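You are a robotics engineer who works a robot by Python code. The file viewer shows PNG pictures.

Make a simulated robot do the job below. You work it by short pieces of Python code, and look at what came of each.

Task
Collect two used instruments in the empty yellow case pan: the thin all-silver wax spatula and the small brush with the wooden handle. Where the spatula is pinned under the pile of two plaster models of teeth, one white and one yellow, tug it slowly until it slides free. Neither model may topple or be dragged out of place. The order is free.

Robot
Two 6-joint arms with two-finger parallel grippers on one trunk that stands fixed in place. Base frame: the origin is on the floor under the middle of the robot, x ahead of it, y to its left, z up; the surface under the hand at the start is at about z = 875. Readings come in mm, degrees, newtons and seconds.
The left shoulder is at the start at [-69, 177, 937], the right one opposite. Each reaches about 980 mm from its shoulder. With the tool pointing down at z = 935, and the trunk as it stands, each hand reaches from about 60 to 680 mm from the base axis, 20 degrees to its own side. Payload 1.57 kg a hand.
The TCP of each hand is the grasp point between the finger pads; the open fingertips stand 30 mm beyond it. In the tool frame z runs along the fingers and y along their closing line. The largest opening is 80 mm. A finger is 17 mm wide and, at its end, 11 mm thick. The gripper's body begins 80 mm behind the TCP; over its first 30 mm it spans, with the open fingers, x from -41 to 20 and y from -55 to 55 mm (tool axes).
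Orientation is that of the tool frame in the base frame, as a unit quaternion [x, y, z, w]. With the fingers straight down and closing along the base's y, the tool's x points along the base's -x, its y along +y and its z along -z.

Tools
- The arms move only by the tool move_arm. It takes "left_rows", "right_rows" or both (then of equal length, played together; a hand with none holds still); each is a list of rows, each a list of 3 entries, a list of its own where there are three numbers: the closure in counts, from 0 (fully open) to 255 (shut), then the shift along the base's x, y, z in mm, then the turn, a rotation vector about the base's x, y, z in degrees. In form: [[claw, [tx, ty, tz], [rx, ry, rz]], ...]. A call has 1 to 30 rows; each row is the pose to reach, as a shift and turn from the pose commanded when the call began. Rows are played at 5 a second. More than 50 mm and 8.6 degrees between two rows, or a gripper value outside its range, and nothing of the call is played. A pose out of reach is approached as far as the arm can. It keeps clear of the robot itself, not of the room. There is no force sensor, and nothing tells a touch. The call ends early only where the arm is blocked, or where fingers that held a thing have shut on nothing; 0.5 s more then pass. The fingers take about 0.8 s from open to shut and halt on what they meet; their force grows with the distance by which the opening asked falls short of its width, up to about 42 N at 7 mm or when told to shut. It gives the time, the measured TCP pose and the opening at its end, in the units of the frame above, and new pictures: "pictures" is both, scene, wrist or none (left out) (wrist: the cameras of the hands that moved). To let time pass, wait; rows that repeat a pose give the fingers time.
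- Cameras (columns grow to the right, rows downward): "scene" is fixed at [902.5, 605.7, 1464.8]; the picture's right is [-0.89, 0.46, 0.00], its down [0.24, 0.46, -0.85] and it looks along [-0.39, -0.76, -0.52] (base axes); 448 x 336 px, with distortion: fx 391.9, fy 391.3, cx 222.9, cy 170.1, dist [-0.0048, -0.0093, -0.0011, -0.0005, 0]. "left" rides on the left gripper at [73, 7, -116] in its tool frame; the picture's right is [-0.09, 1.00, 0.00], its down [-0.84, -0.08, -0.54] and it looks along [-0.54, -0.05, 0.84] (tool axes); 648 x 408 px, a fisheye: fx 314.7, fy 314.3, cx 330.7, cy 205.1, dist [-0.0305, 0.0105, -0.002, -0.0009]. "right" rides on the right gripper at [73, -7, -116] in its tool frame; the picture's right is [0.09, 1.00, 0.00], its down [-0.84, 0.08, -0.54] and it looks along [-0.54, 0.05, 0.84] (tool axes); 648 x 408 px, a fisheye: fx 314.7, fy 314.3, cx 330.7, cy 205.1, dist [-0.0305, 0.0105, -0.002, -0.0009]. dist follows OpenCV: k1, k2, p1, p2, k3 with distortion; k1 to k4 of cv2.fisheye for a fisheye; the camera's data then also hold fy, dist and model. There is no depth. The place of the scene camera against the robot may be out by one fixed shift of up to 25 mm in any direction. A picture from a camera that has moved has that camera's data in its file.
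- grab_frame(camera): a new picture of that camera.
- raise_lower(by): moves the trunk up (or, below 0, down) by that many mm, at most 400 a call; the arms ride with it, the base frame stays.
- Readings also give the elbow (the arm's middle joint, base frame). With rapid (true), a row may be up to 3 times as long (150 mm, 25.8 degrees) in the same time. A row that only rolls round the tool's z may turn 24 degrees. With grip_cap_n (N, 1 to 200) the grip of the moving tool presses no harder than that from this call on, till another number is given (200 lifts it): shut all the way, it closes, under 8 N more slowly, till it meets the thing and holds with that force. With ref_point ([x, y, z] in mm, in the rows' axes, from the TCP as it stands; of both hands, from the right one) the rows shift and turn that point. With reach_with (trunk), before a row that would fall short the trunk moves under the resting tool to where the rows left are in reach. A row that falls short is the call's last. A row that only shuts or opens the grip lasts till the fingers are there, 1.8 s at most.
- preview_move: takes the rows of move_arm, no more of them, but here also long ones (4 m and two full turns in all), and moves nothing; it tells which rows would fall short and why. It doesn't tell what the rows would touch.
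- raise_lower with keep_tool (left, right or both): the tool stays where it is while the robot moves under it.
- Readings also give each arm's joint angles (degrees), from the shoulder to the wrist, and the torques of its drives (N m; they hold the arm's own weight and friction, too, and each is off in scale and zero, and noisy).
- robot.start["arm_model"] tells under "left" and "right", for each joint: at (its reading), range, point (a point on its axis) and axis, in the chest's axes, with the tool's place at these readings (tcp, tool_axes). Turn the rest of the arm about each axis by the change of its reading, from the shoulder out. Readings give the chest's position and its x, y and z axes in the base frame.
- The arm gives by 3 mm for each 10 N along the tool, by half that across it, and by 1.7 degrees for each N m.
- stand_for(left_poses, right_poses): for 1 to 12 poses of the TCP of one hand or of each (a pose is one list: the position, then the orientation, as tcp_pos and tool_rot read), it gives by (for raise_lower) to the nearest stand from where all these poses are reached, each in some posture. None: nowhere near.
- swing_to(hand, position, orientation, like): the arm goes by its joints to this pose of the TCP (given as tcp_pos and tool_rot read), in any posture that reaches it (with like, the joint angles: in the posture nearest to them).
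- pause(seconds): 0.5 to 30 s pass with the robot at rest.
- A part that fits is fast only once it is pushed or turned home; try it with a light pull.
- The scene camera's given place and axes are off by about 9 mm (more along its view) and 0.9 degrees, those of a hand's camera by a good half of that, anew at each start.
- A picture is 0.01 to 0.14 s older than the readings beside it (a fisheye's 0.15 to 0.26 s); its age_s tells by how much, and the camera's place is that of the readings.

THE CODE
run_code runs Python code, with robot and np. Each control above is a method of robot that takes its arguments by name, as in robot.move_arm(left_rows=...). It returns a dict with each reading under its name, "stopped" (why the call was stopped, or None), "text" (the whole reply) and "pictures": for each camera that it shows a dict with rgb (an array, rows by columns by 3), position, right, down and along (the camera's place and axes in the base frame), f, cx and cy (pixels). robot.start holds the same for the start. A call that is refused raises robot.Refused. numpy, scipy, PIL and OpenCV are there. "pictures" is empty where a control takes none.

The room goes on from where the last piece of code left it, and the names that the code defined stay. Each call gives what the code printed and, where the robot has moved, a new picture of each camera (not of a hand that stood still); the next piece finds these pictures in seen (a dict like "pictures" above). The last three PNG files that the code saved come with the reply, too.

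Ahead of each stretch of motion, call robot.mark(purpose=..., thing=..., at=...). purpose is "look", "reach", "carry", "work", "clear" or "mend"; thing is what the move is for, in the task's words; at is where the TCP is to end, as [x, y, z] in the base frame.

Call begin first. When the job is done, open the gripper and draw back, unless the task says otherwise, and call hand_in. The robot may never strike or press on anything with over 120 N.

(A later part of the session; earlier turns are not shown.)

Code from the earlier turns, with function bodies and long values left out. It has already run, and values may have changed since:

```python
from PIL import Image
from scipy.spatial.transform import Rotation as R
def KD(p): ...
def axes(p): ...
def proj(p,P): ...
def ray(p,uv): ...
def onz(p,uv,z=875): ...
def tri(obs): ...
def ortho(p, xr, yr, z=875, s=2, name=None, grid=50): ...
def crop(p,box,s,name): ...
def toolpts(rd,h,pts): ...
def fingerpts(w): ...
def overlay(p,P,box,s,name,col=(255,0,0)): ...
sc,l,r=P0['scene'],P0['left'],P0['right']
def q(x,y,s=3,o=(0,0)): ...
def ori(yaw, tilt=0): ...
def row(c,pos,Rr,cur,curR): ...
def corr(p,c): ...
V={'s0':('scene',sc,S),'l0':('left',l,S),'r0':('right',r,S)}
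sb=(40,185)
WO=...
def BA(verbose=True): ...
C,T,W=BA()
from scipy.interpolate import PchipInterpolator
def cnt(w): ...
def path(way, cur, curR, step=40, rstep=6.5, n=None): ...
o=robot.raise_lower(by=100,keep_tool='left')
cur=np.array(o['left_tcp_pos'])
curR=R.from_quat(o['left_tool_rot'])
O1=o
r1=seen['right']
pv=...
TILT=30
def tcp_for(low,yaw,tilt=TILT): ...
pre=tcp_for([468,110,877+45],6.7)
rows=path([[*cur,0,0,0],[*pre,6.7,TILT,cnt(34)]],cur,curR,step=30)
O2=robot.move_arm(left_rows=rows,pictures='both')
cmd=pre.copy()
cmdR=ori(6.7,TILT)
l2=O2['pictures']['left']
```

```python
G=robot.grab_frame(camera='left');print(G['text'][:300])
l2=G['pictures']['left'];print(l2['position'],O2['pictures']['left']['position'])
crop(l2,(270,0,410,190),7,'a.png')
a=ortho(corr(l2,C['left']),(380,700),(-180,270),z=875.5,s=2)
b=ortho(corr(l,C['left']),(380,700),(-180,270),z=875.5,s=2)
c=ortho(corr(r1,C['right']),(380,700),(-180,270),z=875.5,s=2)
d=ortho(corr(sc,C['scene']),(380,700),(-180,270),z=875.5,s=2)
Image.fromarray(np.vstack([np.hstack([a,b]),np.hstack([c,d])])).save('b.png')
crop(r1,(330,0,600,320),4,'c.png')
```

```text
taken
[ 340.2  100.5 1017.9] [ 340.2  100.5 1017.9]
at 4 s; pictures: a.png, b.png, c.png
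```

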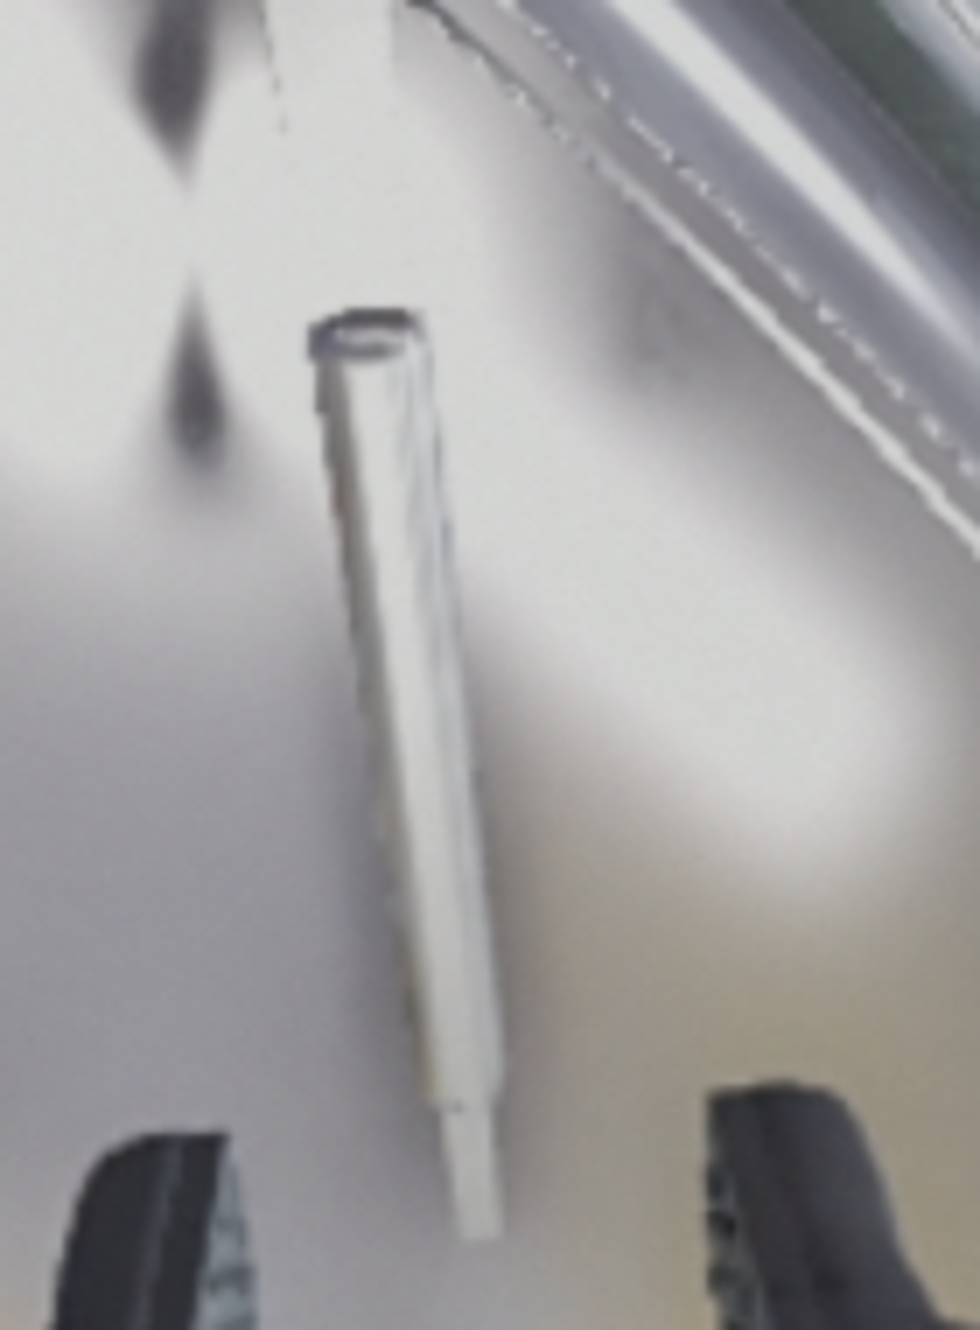

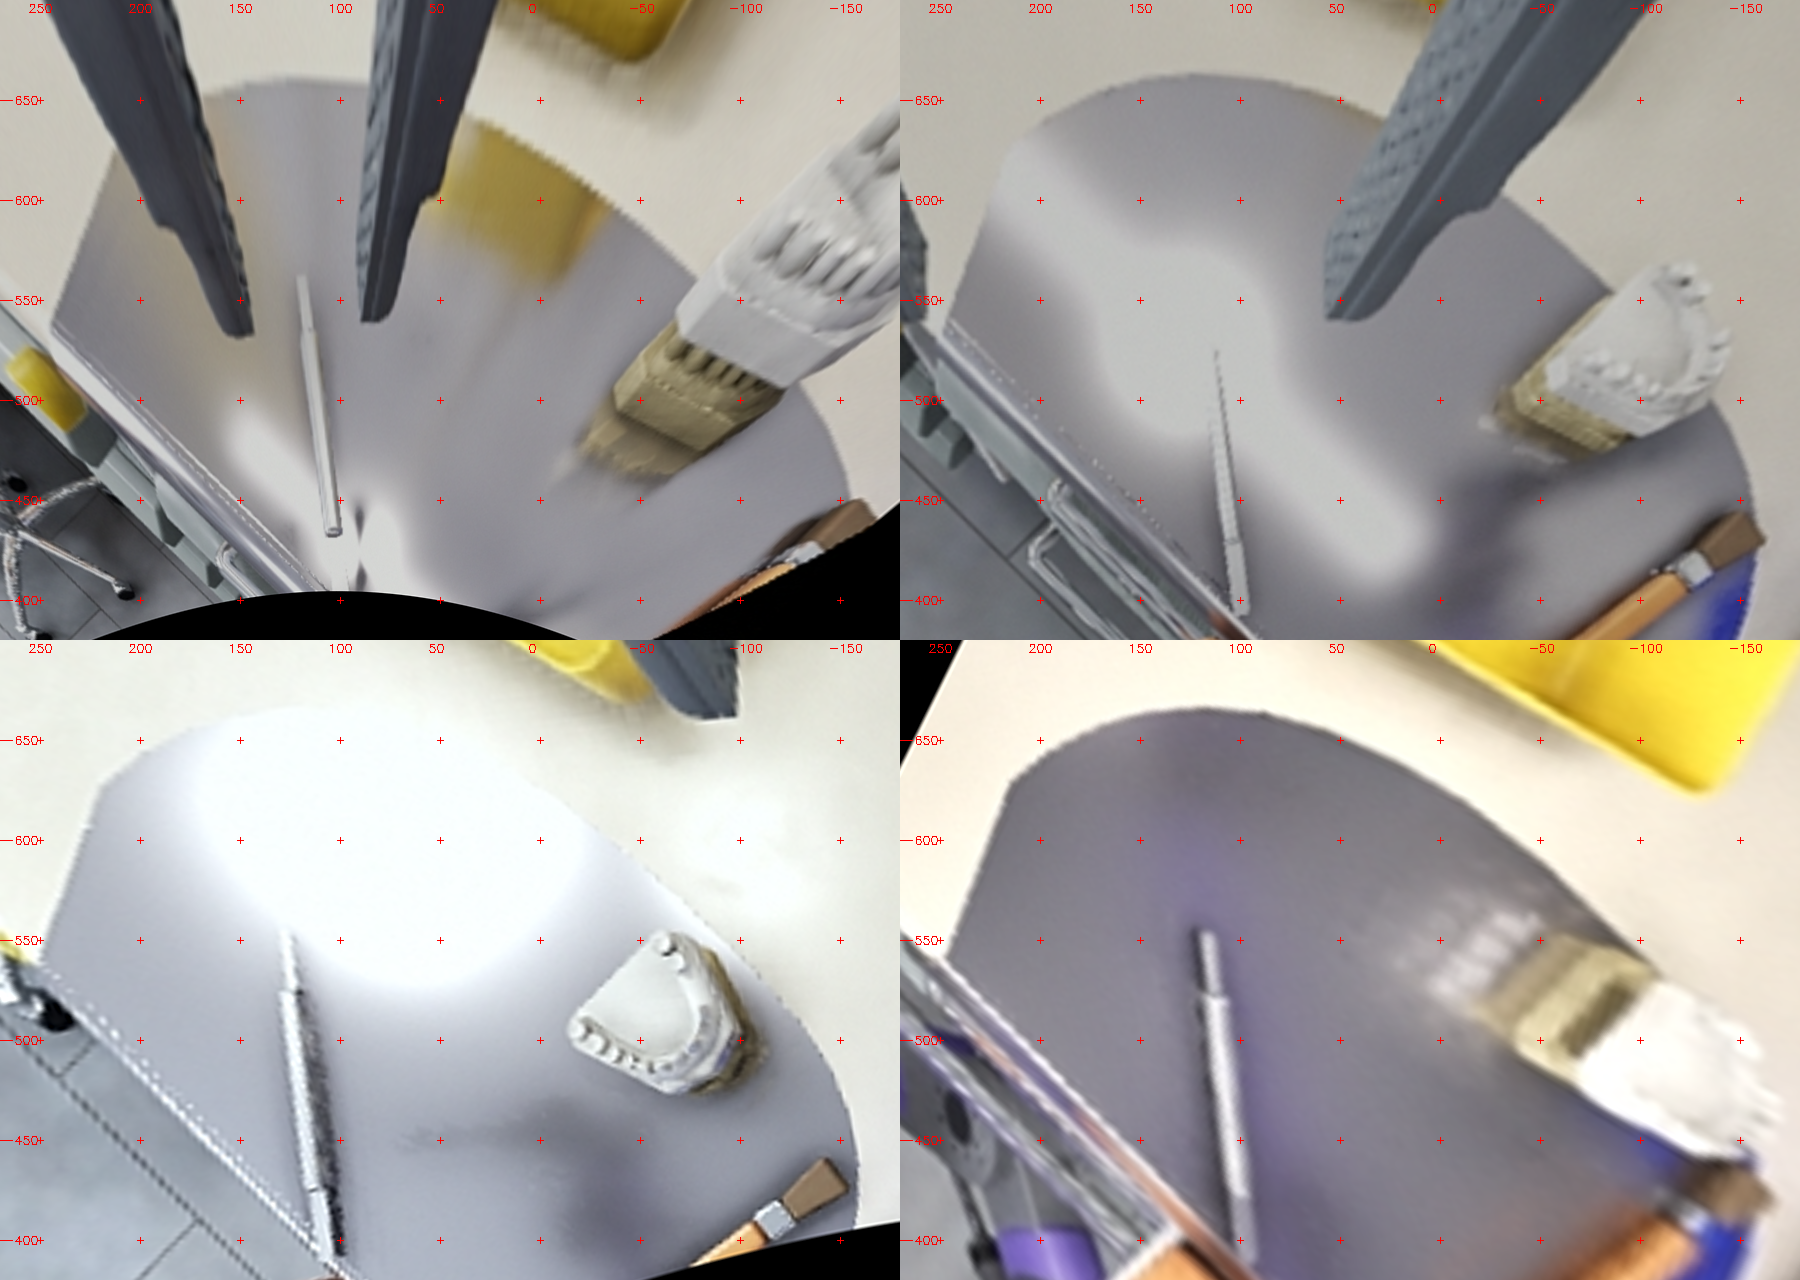

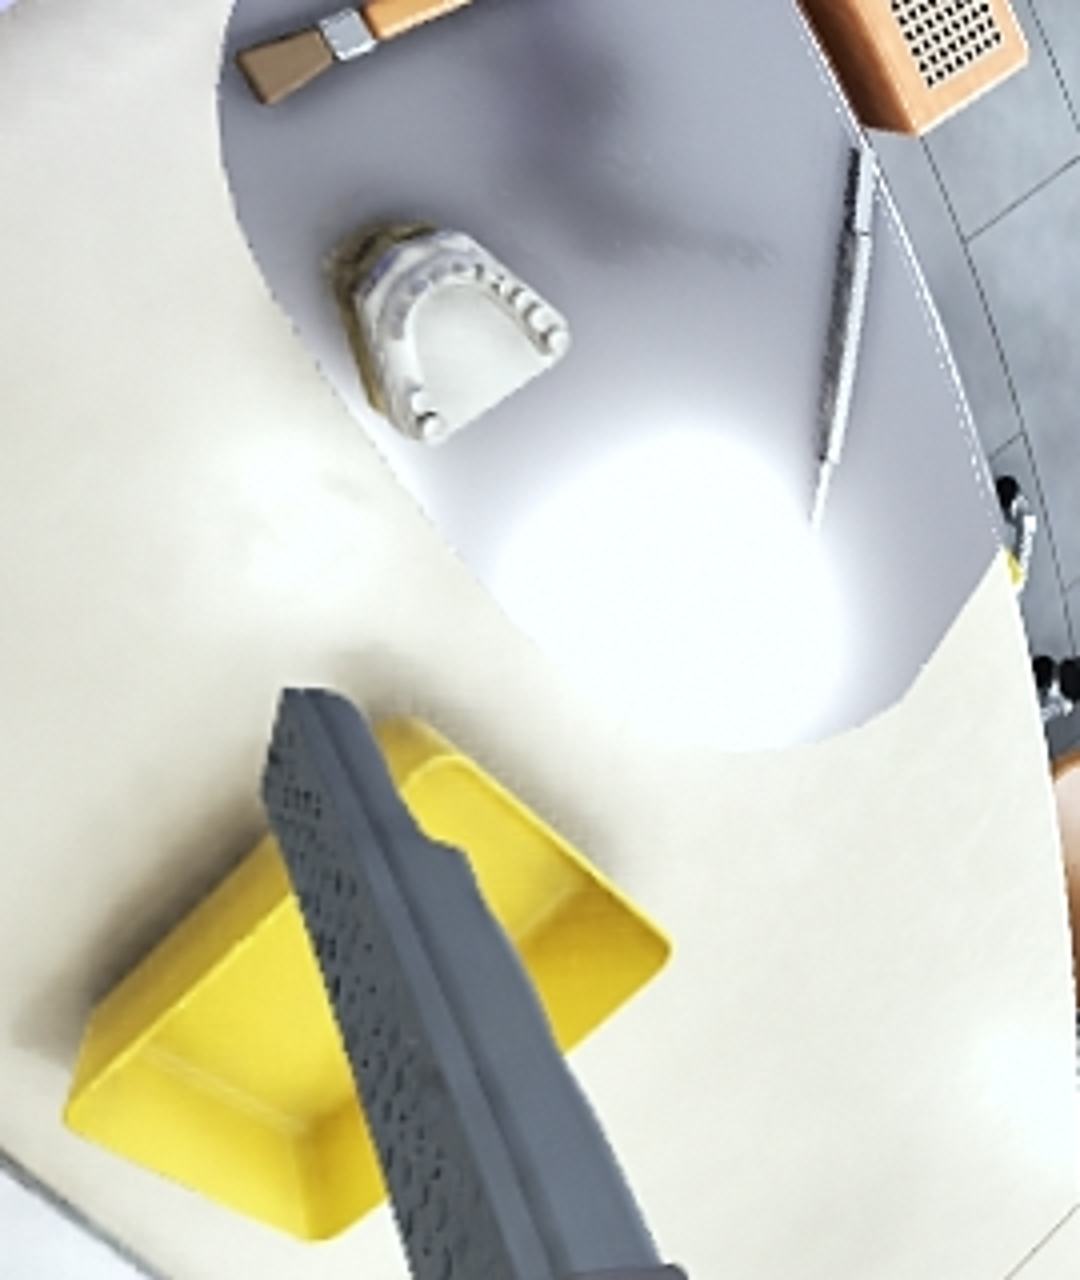

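```python
V['l2']=('left',l2,O2);V['r1']=('right',r1,O1)
o2=(270,0);o1=(330,0)
WO['spS']+=[('l2',q(368,330,7,o2)),('r1',q(864,233,4,o1))]
WO['spS2']+=[('l2',q(466,1103,7,o2)),('r1',q(832,461,4,o1))]
WO['spF']+=[('l2',q(481,1240,7,o2))]
WO['spN']+=[('r1',q(868,151,4,o1))]
WO['bt1']+=[('l2',q(271,860))];WO['bt2']+=[('l2',q(330,876))];WO['noz']+=[('l2',q(31,806))]
WO['matC']+=[('r1',q(901,703,4,o1))]
WO['fer']+=[('r1',q(346,34,4,o1))];WO['br1']+=[('r1',q(238,56,4,o1))];WO['br2']+=[('r1',q(270,103,4,o1))]
WO['panA']+=[('r1',q(671,948,4,o1)),('l2',q(912,880))];WO['panB']+=[('r1',q(447,757,4,o1)),('l2',q(528,830))];WO['panC']+=[('r1',q(65,1115,4,o1)),('l2',q(490,903))]
WO['panD']=[('r1',q(316,1241,4,o1)),('s0',q(100,505,8,sb))]
WO['matE']=[('l2',q(1450,481)),('l0',q(1223,452))]
C,T,W=BA()
from scipy.ndimage import map_coordinates,gaussian_filter1d
def edge(p,a,b,z):
    t=np.linspace(0,1,201);P=np.c_[np.outer(1-t,a)+np.outer(t,b),np.full(201,z)];uv=proj(p,P)
    g=map_coordinates(p['rgb'][...,1].astype(float),[uv[:,1],uv[:,0]],order=1)
    d=np.abs(gaussian_filter1d(g,5,order=1));return t[d.argmax()]*np.linalg.norm(np.subtract(b,a))
for a,b in [((645,110),(680,110)),((645,125),(680,125)),((645,140),(680,140)),((560,220),(575,245)),((565,-45),(585,-70)),((470,-135),(485,-160))]:
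    print(a,[(z,round(edge(corr(l2,C['left']),a,b,z)-edge(corr(l,C['left']),a,b,z),1)) for z in (872,874,876,878)])
L2=corr(l2,C['left'])
print([onz(L2,q(*u,7,o2),879).round(1) for u in [(308,345),(430,335),(365,700),(470,690),(428,1095),(505,1085)]])
```

```text
scene [ -0.7 -10.    5.    1.2  -0.6   1. ] [4.  3.8 2.6 0.3 0.2 0.2]
left [-3.8 -2.  -0.5  0.8 -0.2 -0.1] [0.1 0.7 0.8 0.2 0.1 0.1]
right [ 1.7 -3.4 -4.8  0.4 -0.4 -0.1] [0.2 0.7 0.8 0.2 0.1 0.1]
tipA [ 7.7 40.3 29.8] [0.5 0.3 0.5]
tipB [-7.9 40.1 30. ] [0.5 0.3 0.5]
root [  8.6  40.  -67.8] [0.7 0.3 0.9]
s1 [ 20.5  32.3 -87.7] [1.4 0.7 1.1]
s2 [ 20.6  17.7 -87.7] [1.4 0.4 1.1]
tipC [-0. 45. 30.] [0.1 0.1 0.1]
spN [395.8 100.3 877.4] [1.1 0.7 1.7]
spS [430.8 103.6 880.2] [1.1 0.4 1.4]
spS2 [527.5 115.7 881.6] [1.3 0.6 0.9]
spF [558.5 119.  879.4] [1.3 0.6 0.9]
fer [ 416.2 -121.1  880.9] [1.1 0.7 1.5]
br1 [ 430.6 -156.   881.5] [1.2 0.7 1.6]
br2 [ 444.4 -143.8  883.1] [1.2 0.7 1.7]
brE [350.7 -32.  885.6] [1.4 2.3 3.6]
matC [630.2 214.9 877.3] [1.4 1.  1.4]
panA [735.6  82.4 939.5] [1.4 0.7 1.1]
panB [652.3 -54.1 940.4] [1.1 0.8 1.1]
panC [ 841.2 -168.   939.2] [1.7 0.9 1.6]
hole [358.3 116.3 888.9] [1.1 0.7 1.8]
bt1 [ 842.9 -350.4  924.8] [1.8 1.4 1.6]
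bt2 [ 874.1 -318.8  925.5] [1.9 1.4 1.6]
teal [ 322.9 -199.4  935. ] [1.7 4.7 3.9]
noz [ 707.4 -468.6  940.7] [1.6 2.  1.5]
panD [925.8 -32.  941.4] [1.8 1.5 2.1]
matE [539.8 247.9 874. ] [1.9 1.4 1.6]
big [(('r1', 'spS'), array([-2.5,  0.6])), (('r1', 'spS2'), array([-2.5,  0.1])), (('r0', 'panA'), array([2.2, 1.3])), ('left', array([-1.3, -0.7, -0.1,  2.3, -0.6, -0.3]))]
(645, 110) [(872, np.float64(4.7)), (874, np.float64(1.6)), (876, np.float64(-1.2)), (878, np.float64(-4.4))]
(645, 125) [(872, np.float64(4.7)), (874, np.float64(1.8)), (876, np.float64(-1.4)), (878, np.float64(-4.2))]
(645, 140) [(872, np.float64(2.1)), (874, np.float64(-0.9)), (876, np.float64(-3.7)), (878, np.float64(-6.8))]
(560, 220) [(872, np.float64(2.2)), (874, np.float64(-1.0)), (876, np.float64(-3.2)), (878, np.float64(-5.2))]
(565, -45) [(872, np.float64(2.6)), (874, np.float64(0.0)), (876, np.float64(-1.9)), (878, np.float64(-4.5))]
(470, -135) [(872, np.float64(1.2)), (874, np.float64(-0.9)), (876, np.float64(-3.1)), (878, np.float64(-5.4))]
[array([433.2,  99. , 879. ]), array([432.3, 107.9, 879. ]), array([470.9, 104. , 879. ]), array([469.7, 112.9, 879. ]), array([529.6, 111.8, 879. ]), array([528. , 119.9, 879. ])]
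at 4 s; pictures: none, as the robot has not moved
```

```python
g=tcp_for([474,108.6,875.9],7.3)
robot.mark(purpose='reach',thing='wax spatula',at=[float(a) for a in g])
rows=path([[*cmd,6.7,TILT,cnt(34)],[*g,7.3,TILT,cnt(34)]],cmd,cmdR,n=5)
rows.append(row(255,g,ori(7.3,TILT),cmd,cmdR))
O3=robot.move_arm(left_rows=rows,grip_cap_n=20,pictures='both');print(g,O3['text'])
cmd=g.copy();cmdR=ori(7.3,TILT)
print(toolpts(O3,'left',[[8,0,30]]))
l3=robot.grab_frame(camera='left')['pictures']['left']
crop(l3,(250,20,430,260),5,'a.png')
```

```text
[465.99362964 107.5743603  905.88076211] clock: 7.6
left_tcp_pos: [466.2, 108.6, 905.8]
left_tool_rot: [-0.061, 0.964, 0.017, 0.258]
left_gripper_width: 7.7
left_joint angles: [-12.4, 14.6, 0.0, 141.0, -12.5, 57.6, 23.4]
left_joint torques: [-0.01, -15.06, 1.29, -7.61, -0.37, -0.49, -0.18]
left_elbow: [88.3, 159.9, 1370.8]
right_tcp_pos: [535.1, -227.8, 1192.7]
right_tool_rot: [-0.001, 1.0, 0.0, 0.002]
right_gripper_width: 80.2
right_joint angles: [5.6, 21.7, 0.0, 72.6, 0.5, 85.2, -5.7]
right_joint torques: [2.0, -24.93, 0.7, -13.68, -0.07, 0.15, -0.55]
right_elbow: [126.2, -188.4, 1348.4]
left joints allow a turn about the tool's z of: [190.0, -150.0]
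trunk travel left (down, up): [-321.0, 7.0]
chest position: [-54.1, -0.4, 1043.1]
chest axes: [[0.9967, 0.0, -0.0809], [0.0, 1.0, 0.0], [0.0809, 0.0, 0.9967]]
[[474.18713833 109.65700941 875.81519798]]
at 8 s; pictures: scene, left, a.png
```

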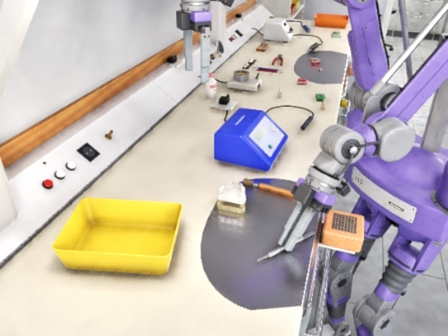

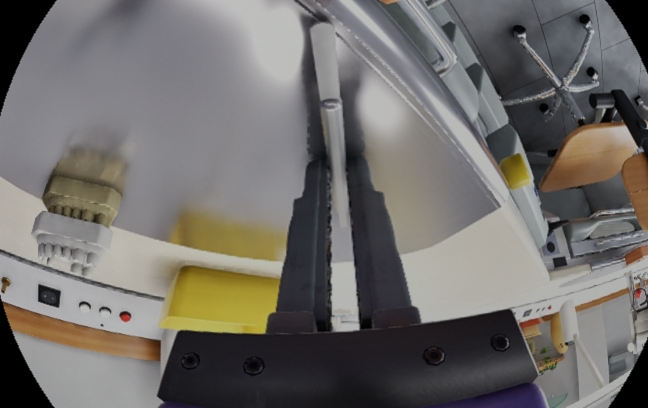

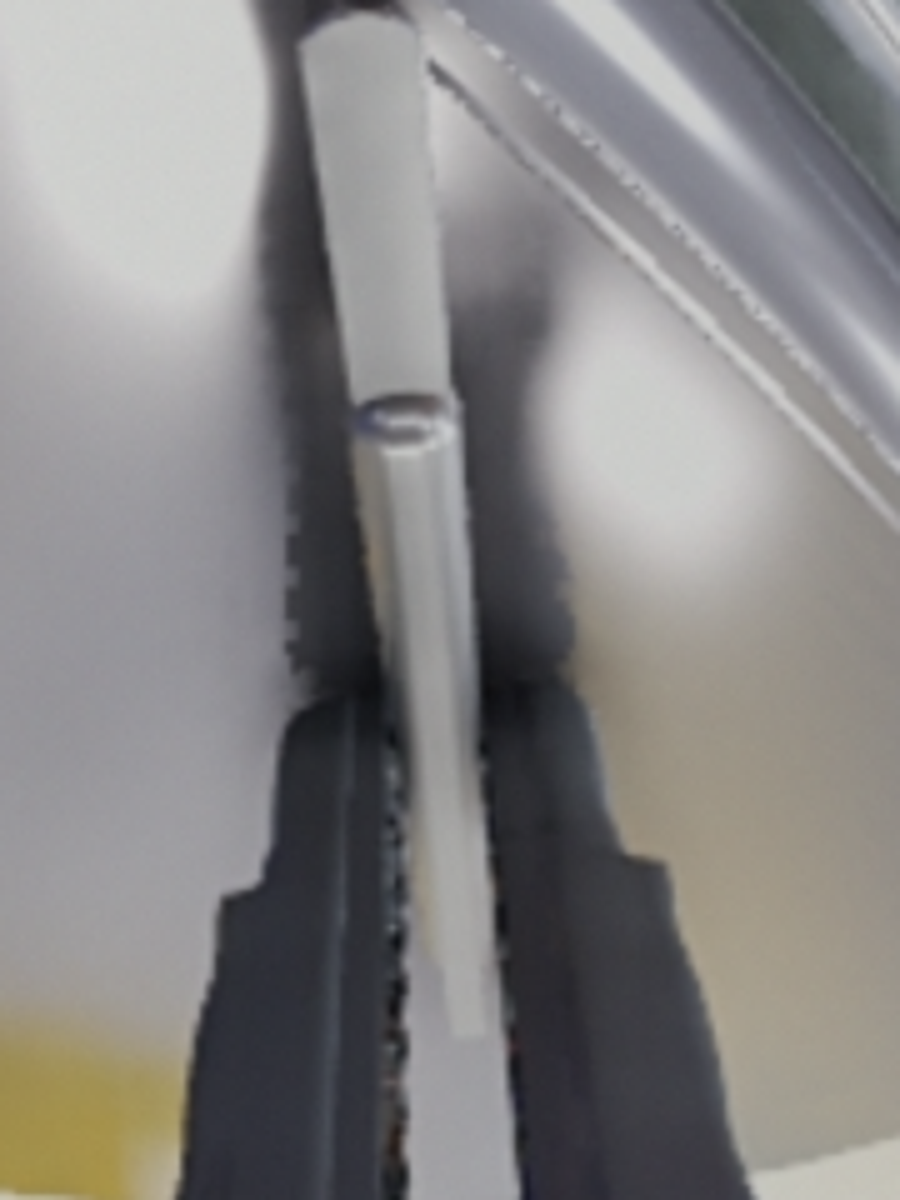

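```python
pc=np.mean([W['pan'+k] for k in 'ABCD'],axis=0)[:2];u=np.array([.857,-.515]);v=np.array([.515,.857])
lowS=pc+20*v-3*u;YS=-29
h=tcp_for([*lowS,962],YS)
way=[[*cmd,7.3,TILT,255],[*tcp_for([480,107,915],6),6,TILT,255],[*tcp_for([560,82,968],-6),-6,TILT,255],[*tcp_for([700,22,978],-21),-21,TILT,255],[*h,YS,TILT,255]]
rows=path(way,cmd,cmdR,step=32)
pv=robot.preview_move(left_rows=rows+[row(255,tcp_for([*lowS,878],YS),ori(YS,TILT),cmd,cmdR)]);print(len(rows),pv['text'])
if 'every row' in pv['text']:
    robot.mark(purpose='carry',thing='wax spatula',at=[float(a) for a in tcp_for([*lowS,879],YS)])
    O4=robot.move_arm(left_rows=rows,pictures='both');print(h,O4['text'])
    cmd=h.copy();cmdR=ori(YS,TILT)
    l4=robot.grab_frame(camera='left')['pictures']['left']
    overlay(corr(l4,C['left']),[W[k] for k in W],(0,0,648,408),3,'a.png')
    crop(O4['pictures']['scene'],(40,130,240,285),6,'b.png')
```

```text
15 every row is in reach
[789.41140017 -20.29981231 991.98076211] clock: 11.0
left_tcp_pos: [790.1, -20.6, 991.7]
left_tool_rot: [0.239, 0.936, -0.065, 0.25]
left_gripper_width: 7.7
left_joint angles: [-11.4, 63.8, 0.0, 81.3, 9.3, 57.2, -20.6]
left_joint torques: [0.08, -30.46, 1.1, -11.3, 0.02, -0.59, -0.16]
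left_elbow: [288.7, 114.2, 1168.8]
right_tcp_pos: [535.2, -227.9, 1192.8]
right_tool_rot: [-0.001, 1.0, 0.0, 0.002]
right_gripper_width: 80.2
right_joint angles: [5.6, 21.7, 0.0, 72.5, 0.5, 85.2, -5.7]
right_joint torques: [1.52, -24.48, 0.16, -13.21, -0.05, 0.24, -0.65]
right_elbow: [126.2, -188.4, 1348.4]
left joints allow a turn about the tool's z of: [150.0, -190.0]
trunk travel left (down, up): [-321.0, 7.0]
chest position: [-54.1, -0.4, 1043.1]
chest axes: [[0.9967, 0.0, -0.0809], [0.0, 1.0, 0.0], [0.0809, 0.0, 0.9967]]
at 11 s; pictures: scene, left, a.png, b.png
```

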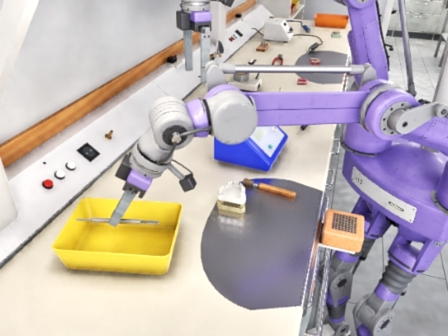

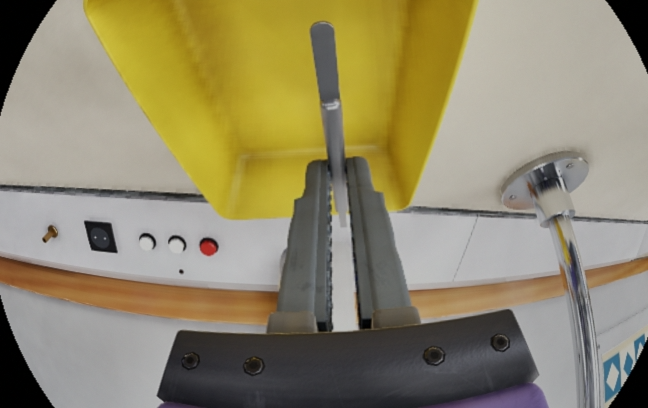

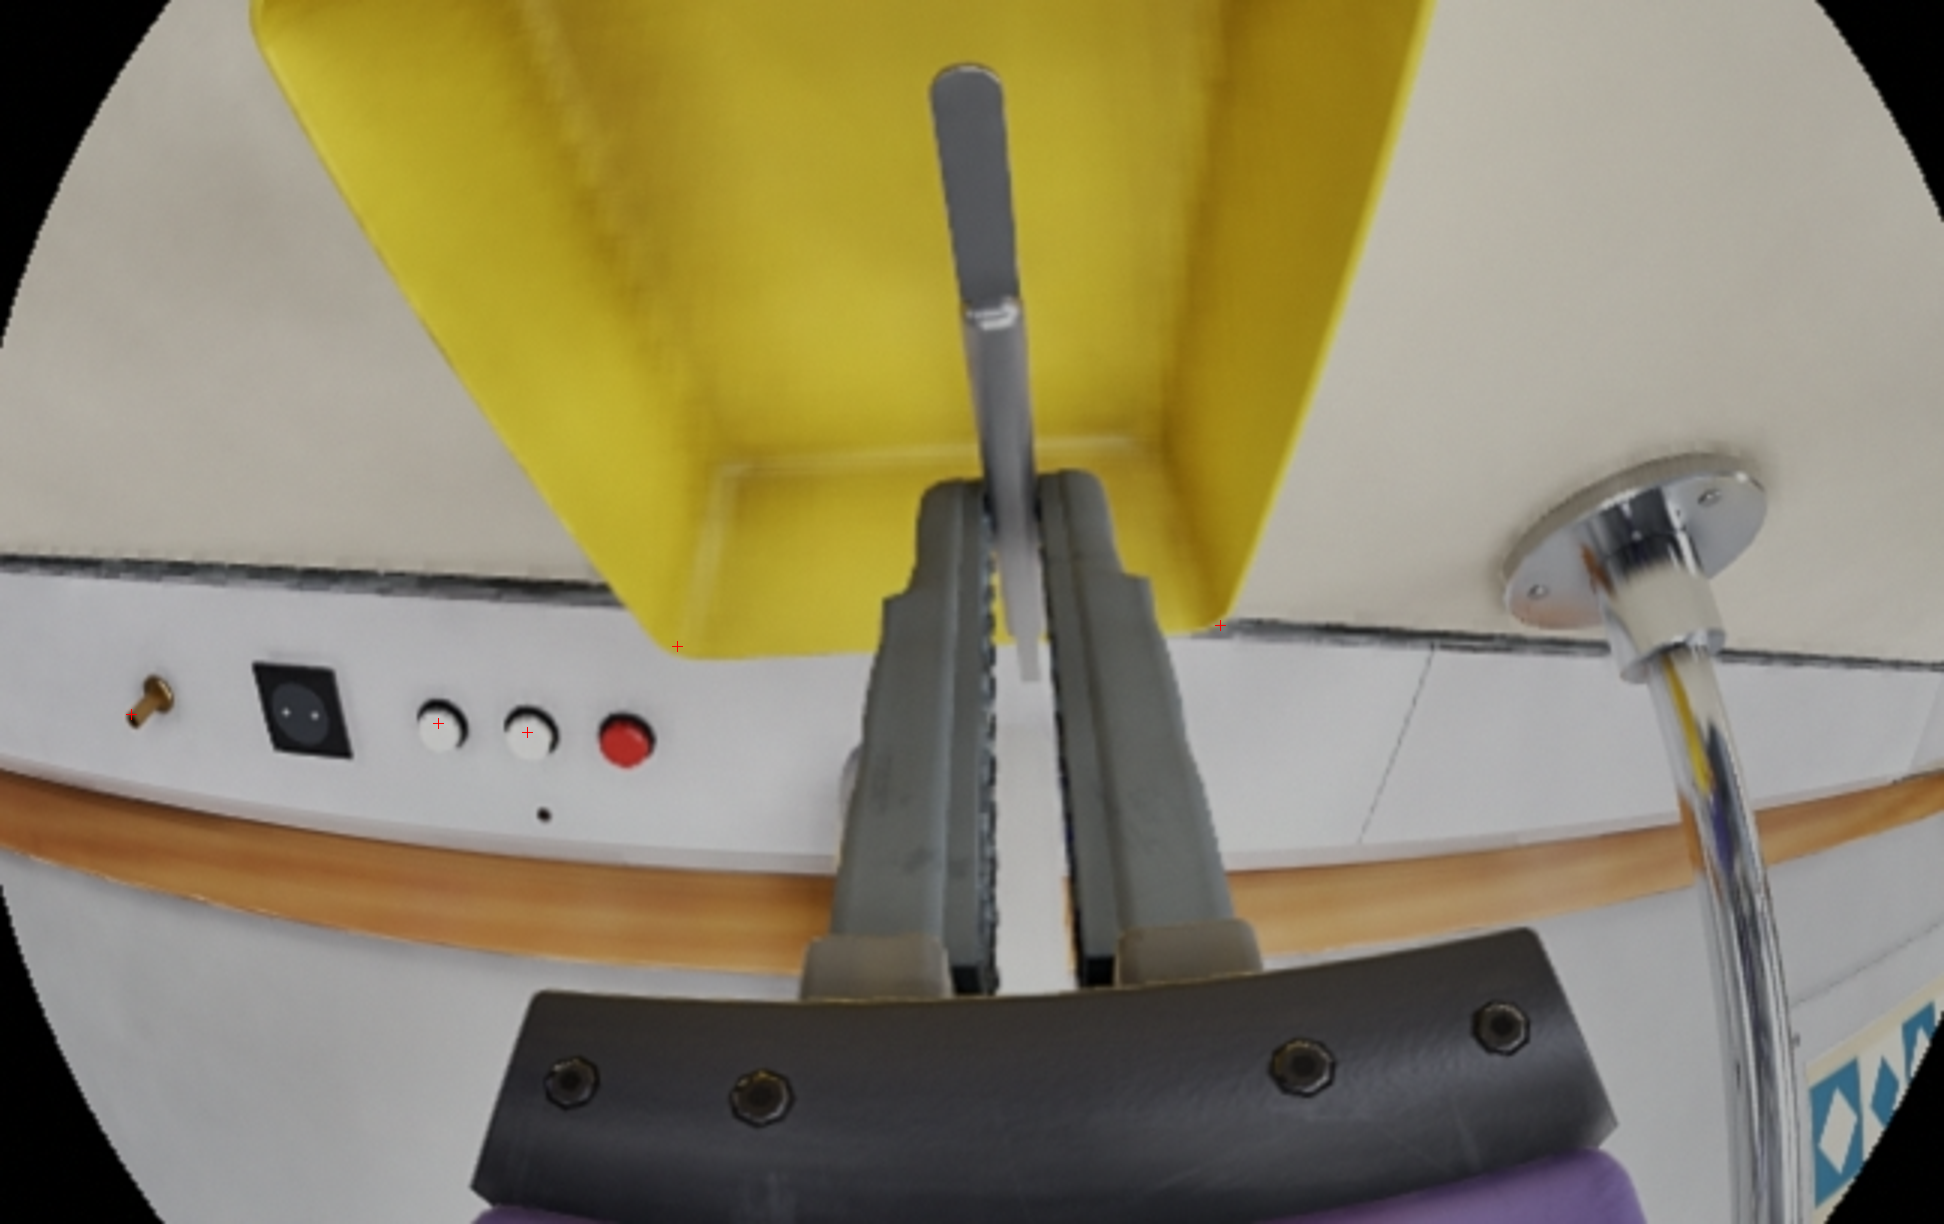

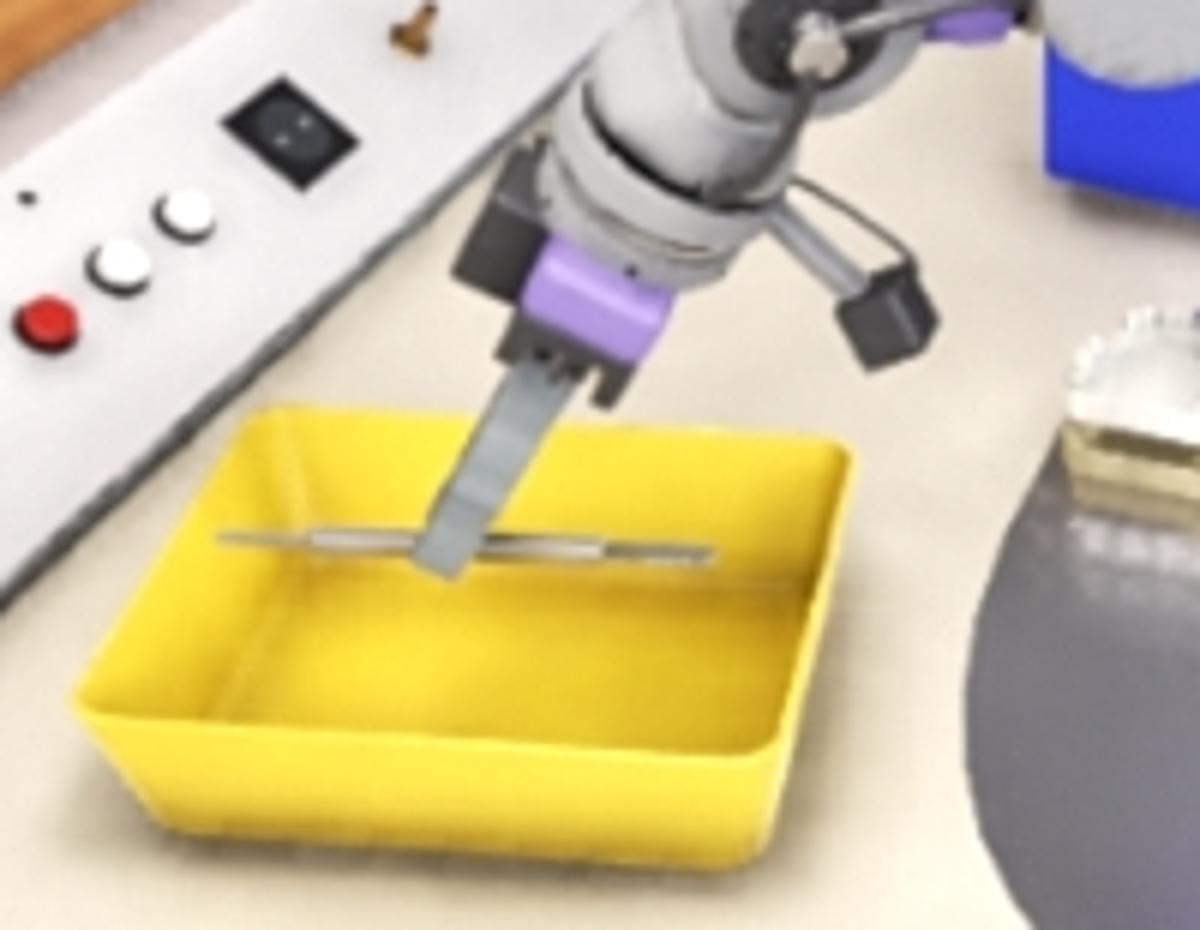

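```python
L4=corr(l4,C['left']);SC=corr(sc,C['scene'])
def puv(P): return (np.array([u,v])@(np.array(P)[:2]-pc)).round(1)
for a in [(730,455),(1150,432),(650,200),(1180,200)]: print(a,puv(onz(L4,q(*a),878)))
print('rim',puv(onz(L4,q(255,25),940)),puv(onz(L4,q(780,655),940)))
print('near bottom',puv(onz(corr(l2,C['left']),q(660,700),875)),puv(onz(corr(l,C['left']),q(810,795),875)))
print('hand',puv(toolpts(O4,'left',[[8,0,30]])[0]),'ends',puv(onz(L4,q(967,63),965)),puv(onz(L4,q(1030,680),965)))
print(tri([(L4,q(728,468)),(SC,q(428,305,8,sb)),(corr(r1,C['right']),q(143,1045,4,o1))]))
```

```text
(730, 455) [ 99.2 -66.3]
(1150, 432) [102.1  66.2]
(650, 200) [ -4.4 -59.3]
(1180, 200) [ 9.2 65.1]
rim [-100.6  -82.5] [117.6 -50. ]
near bottom [-101.3  -31.4] [-98.8  30.8]
hand [-2.3 20.1] ends [-80.3  17.4] [87.2 22.8]
(array([ 833.3, -132.8,  896.9]), [6.5, 3.9, 4.8])
at 11 s; pictures: none, as the robot has not moved
```

```python
lowS=pc+20*v-5*u
g=tcp_for([*lowS,879],YS)
rows=path([[*cmd,YS,TILT,255],[*g,YS,TILT,255]],cmd,cmdR,n=7)
O5=robot.move_arm(left_rows=rows,pictures='both');print(g,O5['text'])
cmd=g.copy()
print(toolpts(O5,'left',[[8,0,30]]))
l5=robot.grab_frame(camera='left')['pictures']['left']
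crop(l5,(250,10,430,260),5,'a.png')
crop(O5['pictures']['scene'],(40,130,240,285),6,'b.png')
```

```text
[787.69740017 -19.26981231 908.98076211] clock: 12.9
left_tcp_pos: [789.7, -17.2, 910.1]
left_tool_rot: [0.239, 0.936, -0.065, 0.25]
left_gripper_width: 7.7
left_joint angles: [-11.2, 64.2, 0.0, 95.8, 9.5, 57.1, -20.8]
left_joint torques: [-0.88, -30.41, 1.67, -11.5, -0.07, -0.48, -0.19]
left_elbow: [288.8, 116.2, 1164.1]
right_tcp_pos: [535.1, -227.8, 1192.8]
right_tool_rot: [-0.001, 1.0, 0.0, 0.002]
right_gripper_width: 80.2
right_joint angles: [5.6, 21.7, 0.0, 72.6, 0.5, 85.2, -5.7]
right_joint torques: [2.11, -25.45, 0.47, -13.61, -0.17, 0.1, -0.57]
right_elbow: [126.2, -188.4, 1348.4]
left joints allow a turn about the tool's z of: [150.0, -190.0]
trunk travel left (down, up): [-321.0, 7.0]
chest position: [-54.2, -0.4, 1043.1]
chest axes: [[0.9967, 0.0, -0.0808], [0.0, 1.0, 0.0], [0.0808, 0.0, 0.9967]]
[[796.72270732 -21.11636315 880.11094063]]
at 13 s; pictures: scene, left, a.png, b.png
```

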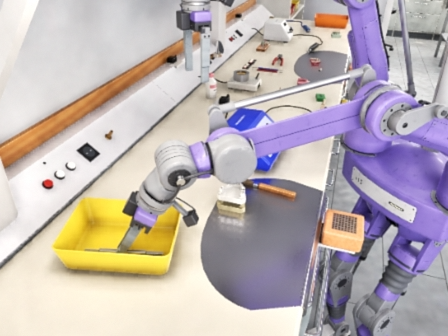

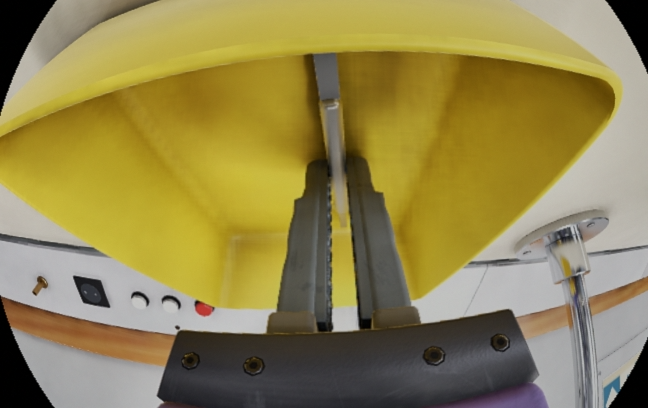

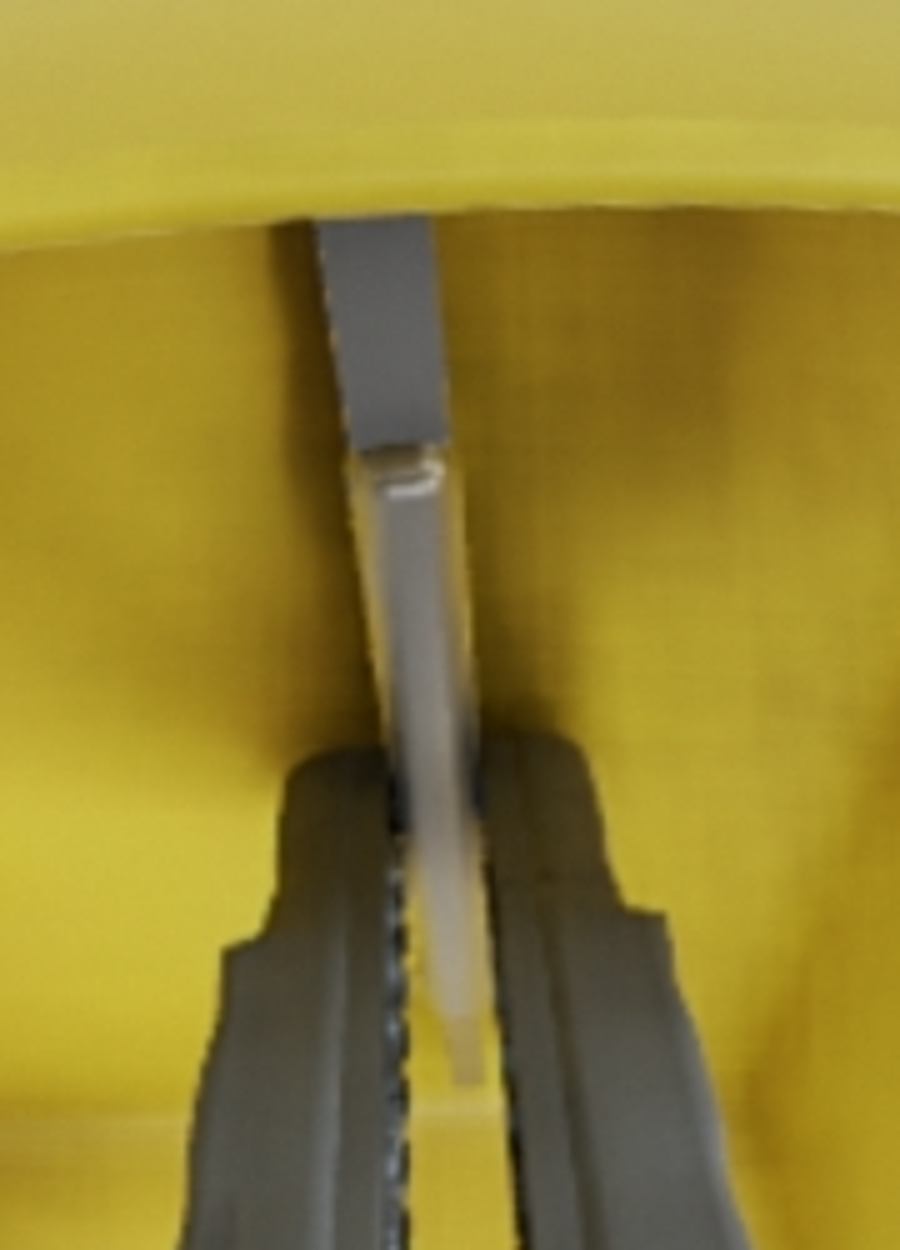

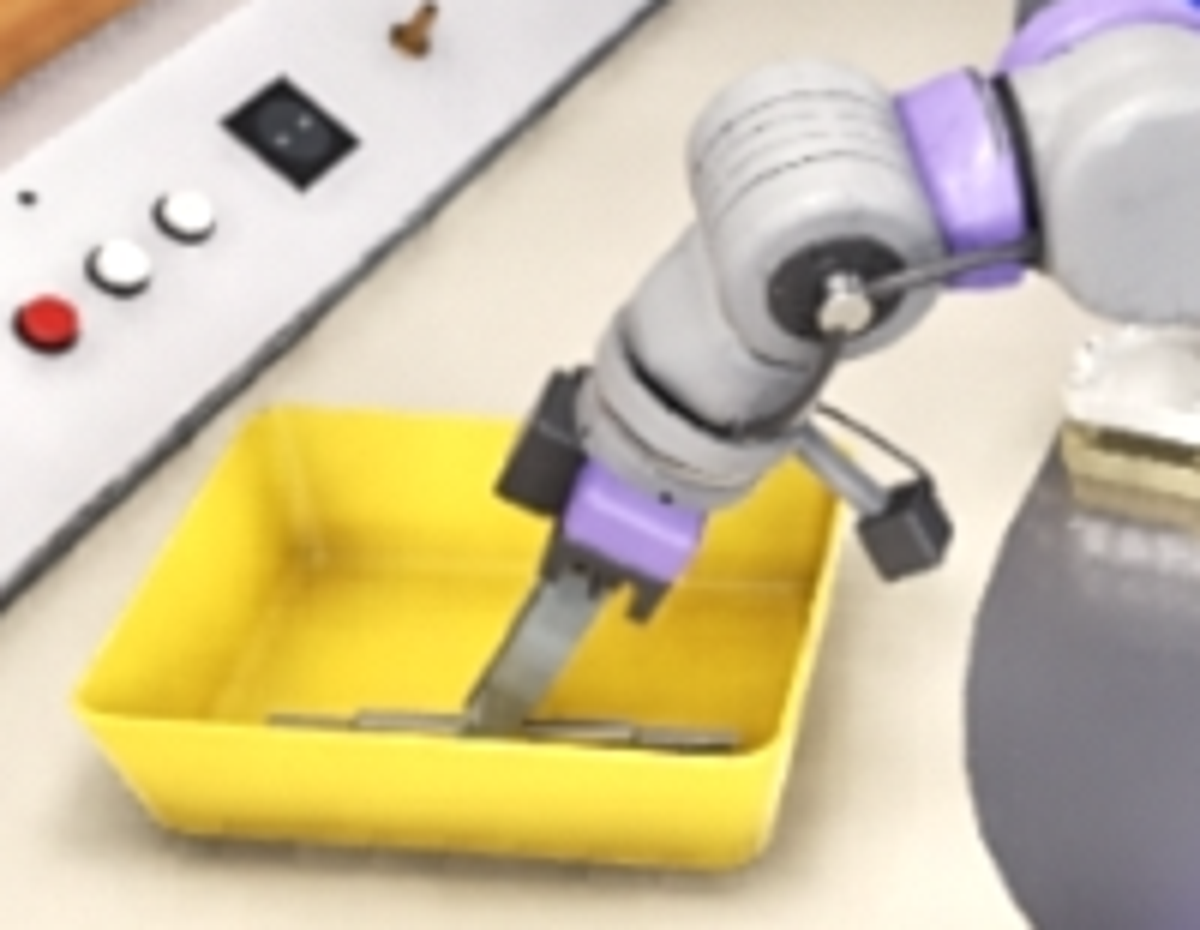

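```python
YB=-53.7;c34=cnt(36)
up=tcp_for([*(lowS-25*u),965],YS)
pre=tcp_for([388,-83,920],YB)
s0=cmd-[0,0,1]
way=[[*s0,YS,TILT,c34],[*tcp_for([*(lowS-6*u),915],YS),YS,TILT,c34],[*up,YS,TILT,c34],[*tcp_for([660,-15,995],-35),-35,TILT,c34],[*tcp_for([500,-42,992],-46),-46,TILT,c34],[*tcp_for([412,-72,965],-52),-52,TILT,c34],[*pre,YB,TILT,c34]]
rows=path(way,cmd,cmdR,step=36)
pv=robot.preview_move(left_rows=rows+[row(c34,tcp_for([391,-87,876],YB),ori(YB,TILT),cmd,cmdR)]);print(len(rows),pv['text'])
if 'every row' in pv['text']:
    robot.mark(purpose='clear',thing='wax spatula',at=[float(a) for a in s0])
    o=robot.move_arm(left_rows=[row(c34,s0,cmdR,cmd,cmdR)]);print(o['left_gripper_width'],o['stopped'])
    cmd=s0.copy()
    robot.mark(purpose='reach',thing='small brush with the wooden handle',at=[float(a) for a in pre])
    O6=robot.move_arm(left_rows=path(way,cmd,cmdR,step=36),pictures='both');print(pre,O6['text'])
    cmd=pre.copy();cmdR=ori(YB,TILT)
    l6=robot.grab_frame(camera='left')['pictures']['left']
    overlay(corr(l6,C['left']),[W[k] for k in W],(0,0,648,408),3,'a.png')
    crop(O6['pictures']['scene'],(40,130,340,285),5,'b.png')
```

```text
17 every row is in reach
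35.9 None
[383.22138994 -76.49471069 949.98076211] clock: 17.5
left_tcp_pos: [386.3, -76.9, 950.9]
left_tool_rot: [0.436, 0.863, -0.115, 0.229]
left_gripper_width: 35.9
left_joint angles: [-26.2, 6.8, 0.0, 132.2, 13.1, 59.8, -32.0]
left_joint torques: [-0.32, -14.02, 1.35, -8.75, -0.01, -0.38, -0.09]
left_elbow: [39.6, 159.1, 1380.0]
right_tcp_pos: [535.1, -227.8, 1192.7]
right_tool_rot: [-0.001, 1.0, 0.0, 0.002]
right_gripper_width: 80.2
right_joint angles: [5.6, 21.7, 0.0, 72.6, 0.5, 85.2, -5.7]
right_joint torques: [2.53, -25.21, 0.29, -13.5, -0.05, 0.16, -0.68]
right_elbow: [126.2, -188.4, 1348.4]
left joints allow a turn about the tool's z of: [140.0, -200.0]
trunk travel left (down, up): [-321.0, 7.0]
chest position: [-54.2, -0.4, 1043.1]
chest axes: [[0.9967, 0.0, -0.0809], [0.0, 1.0, 0.0], [0.0809, 0.0, 0.9967]]
at 17 s; pictures: scene, left, a.png, b.png
```

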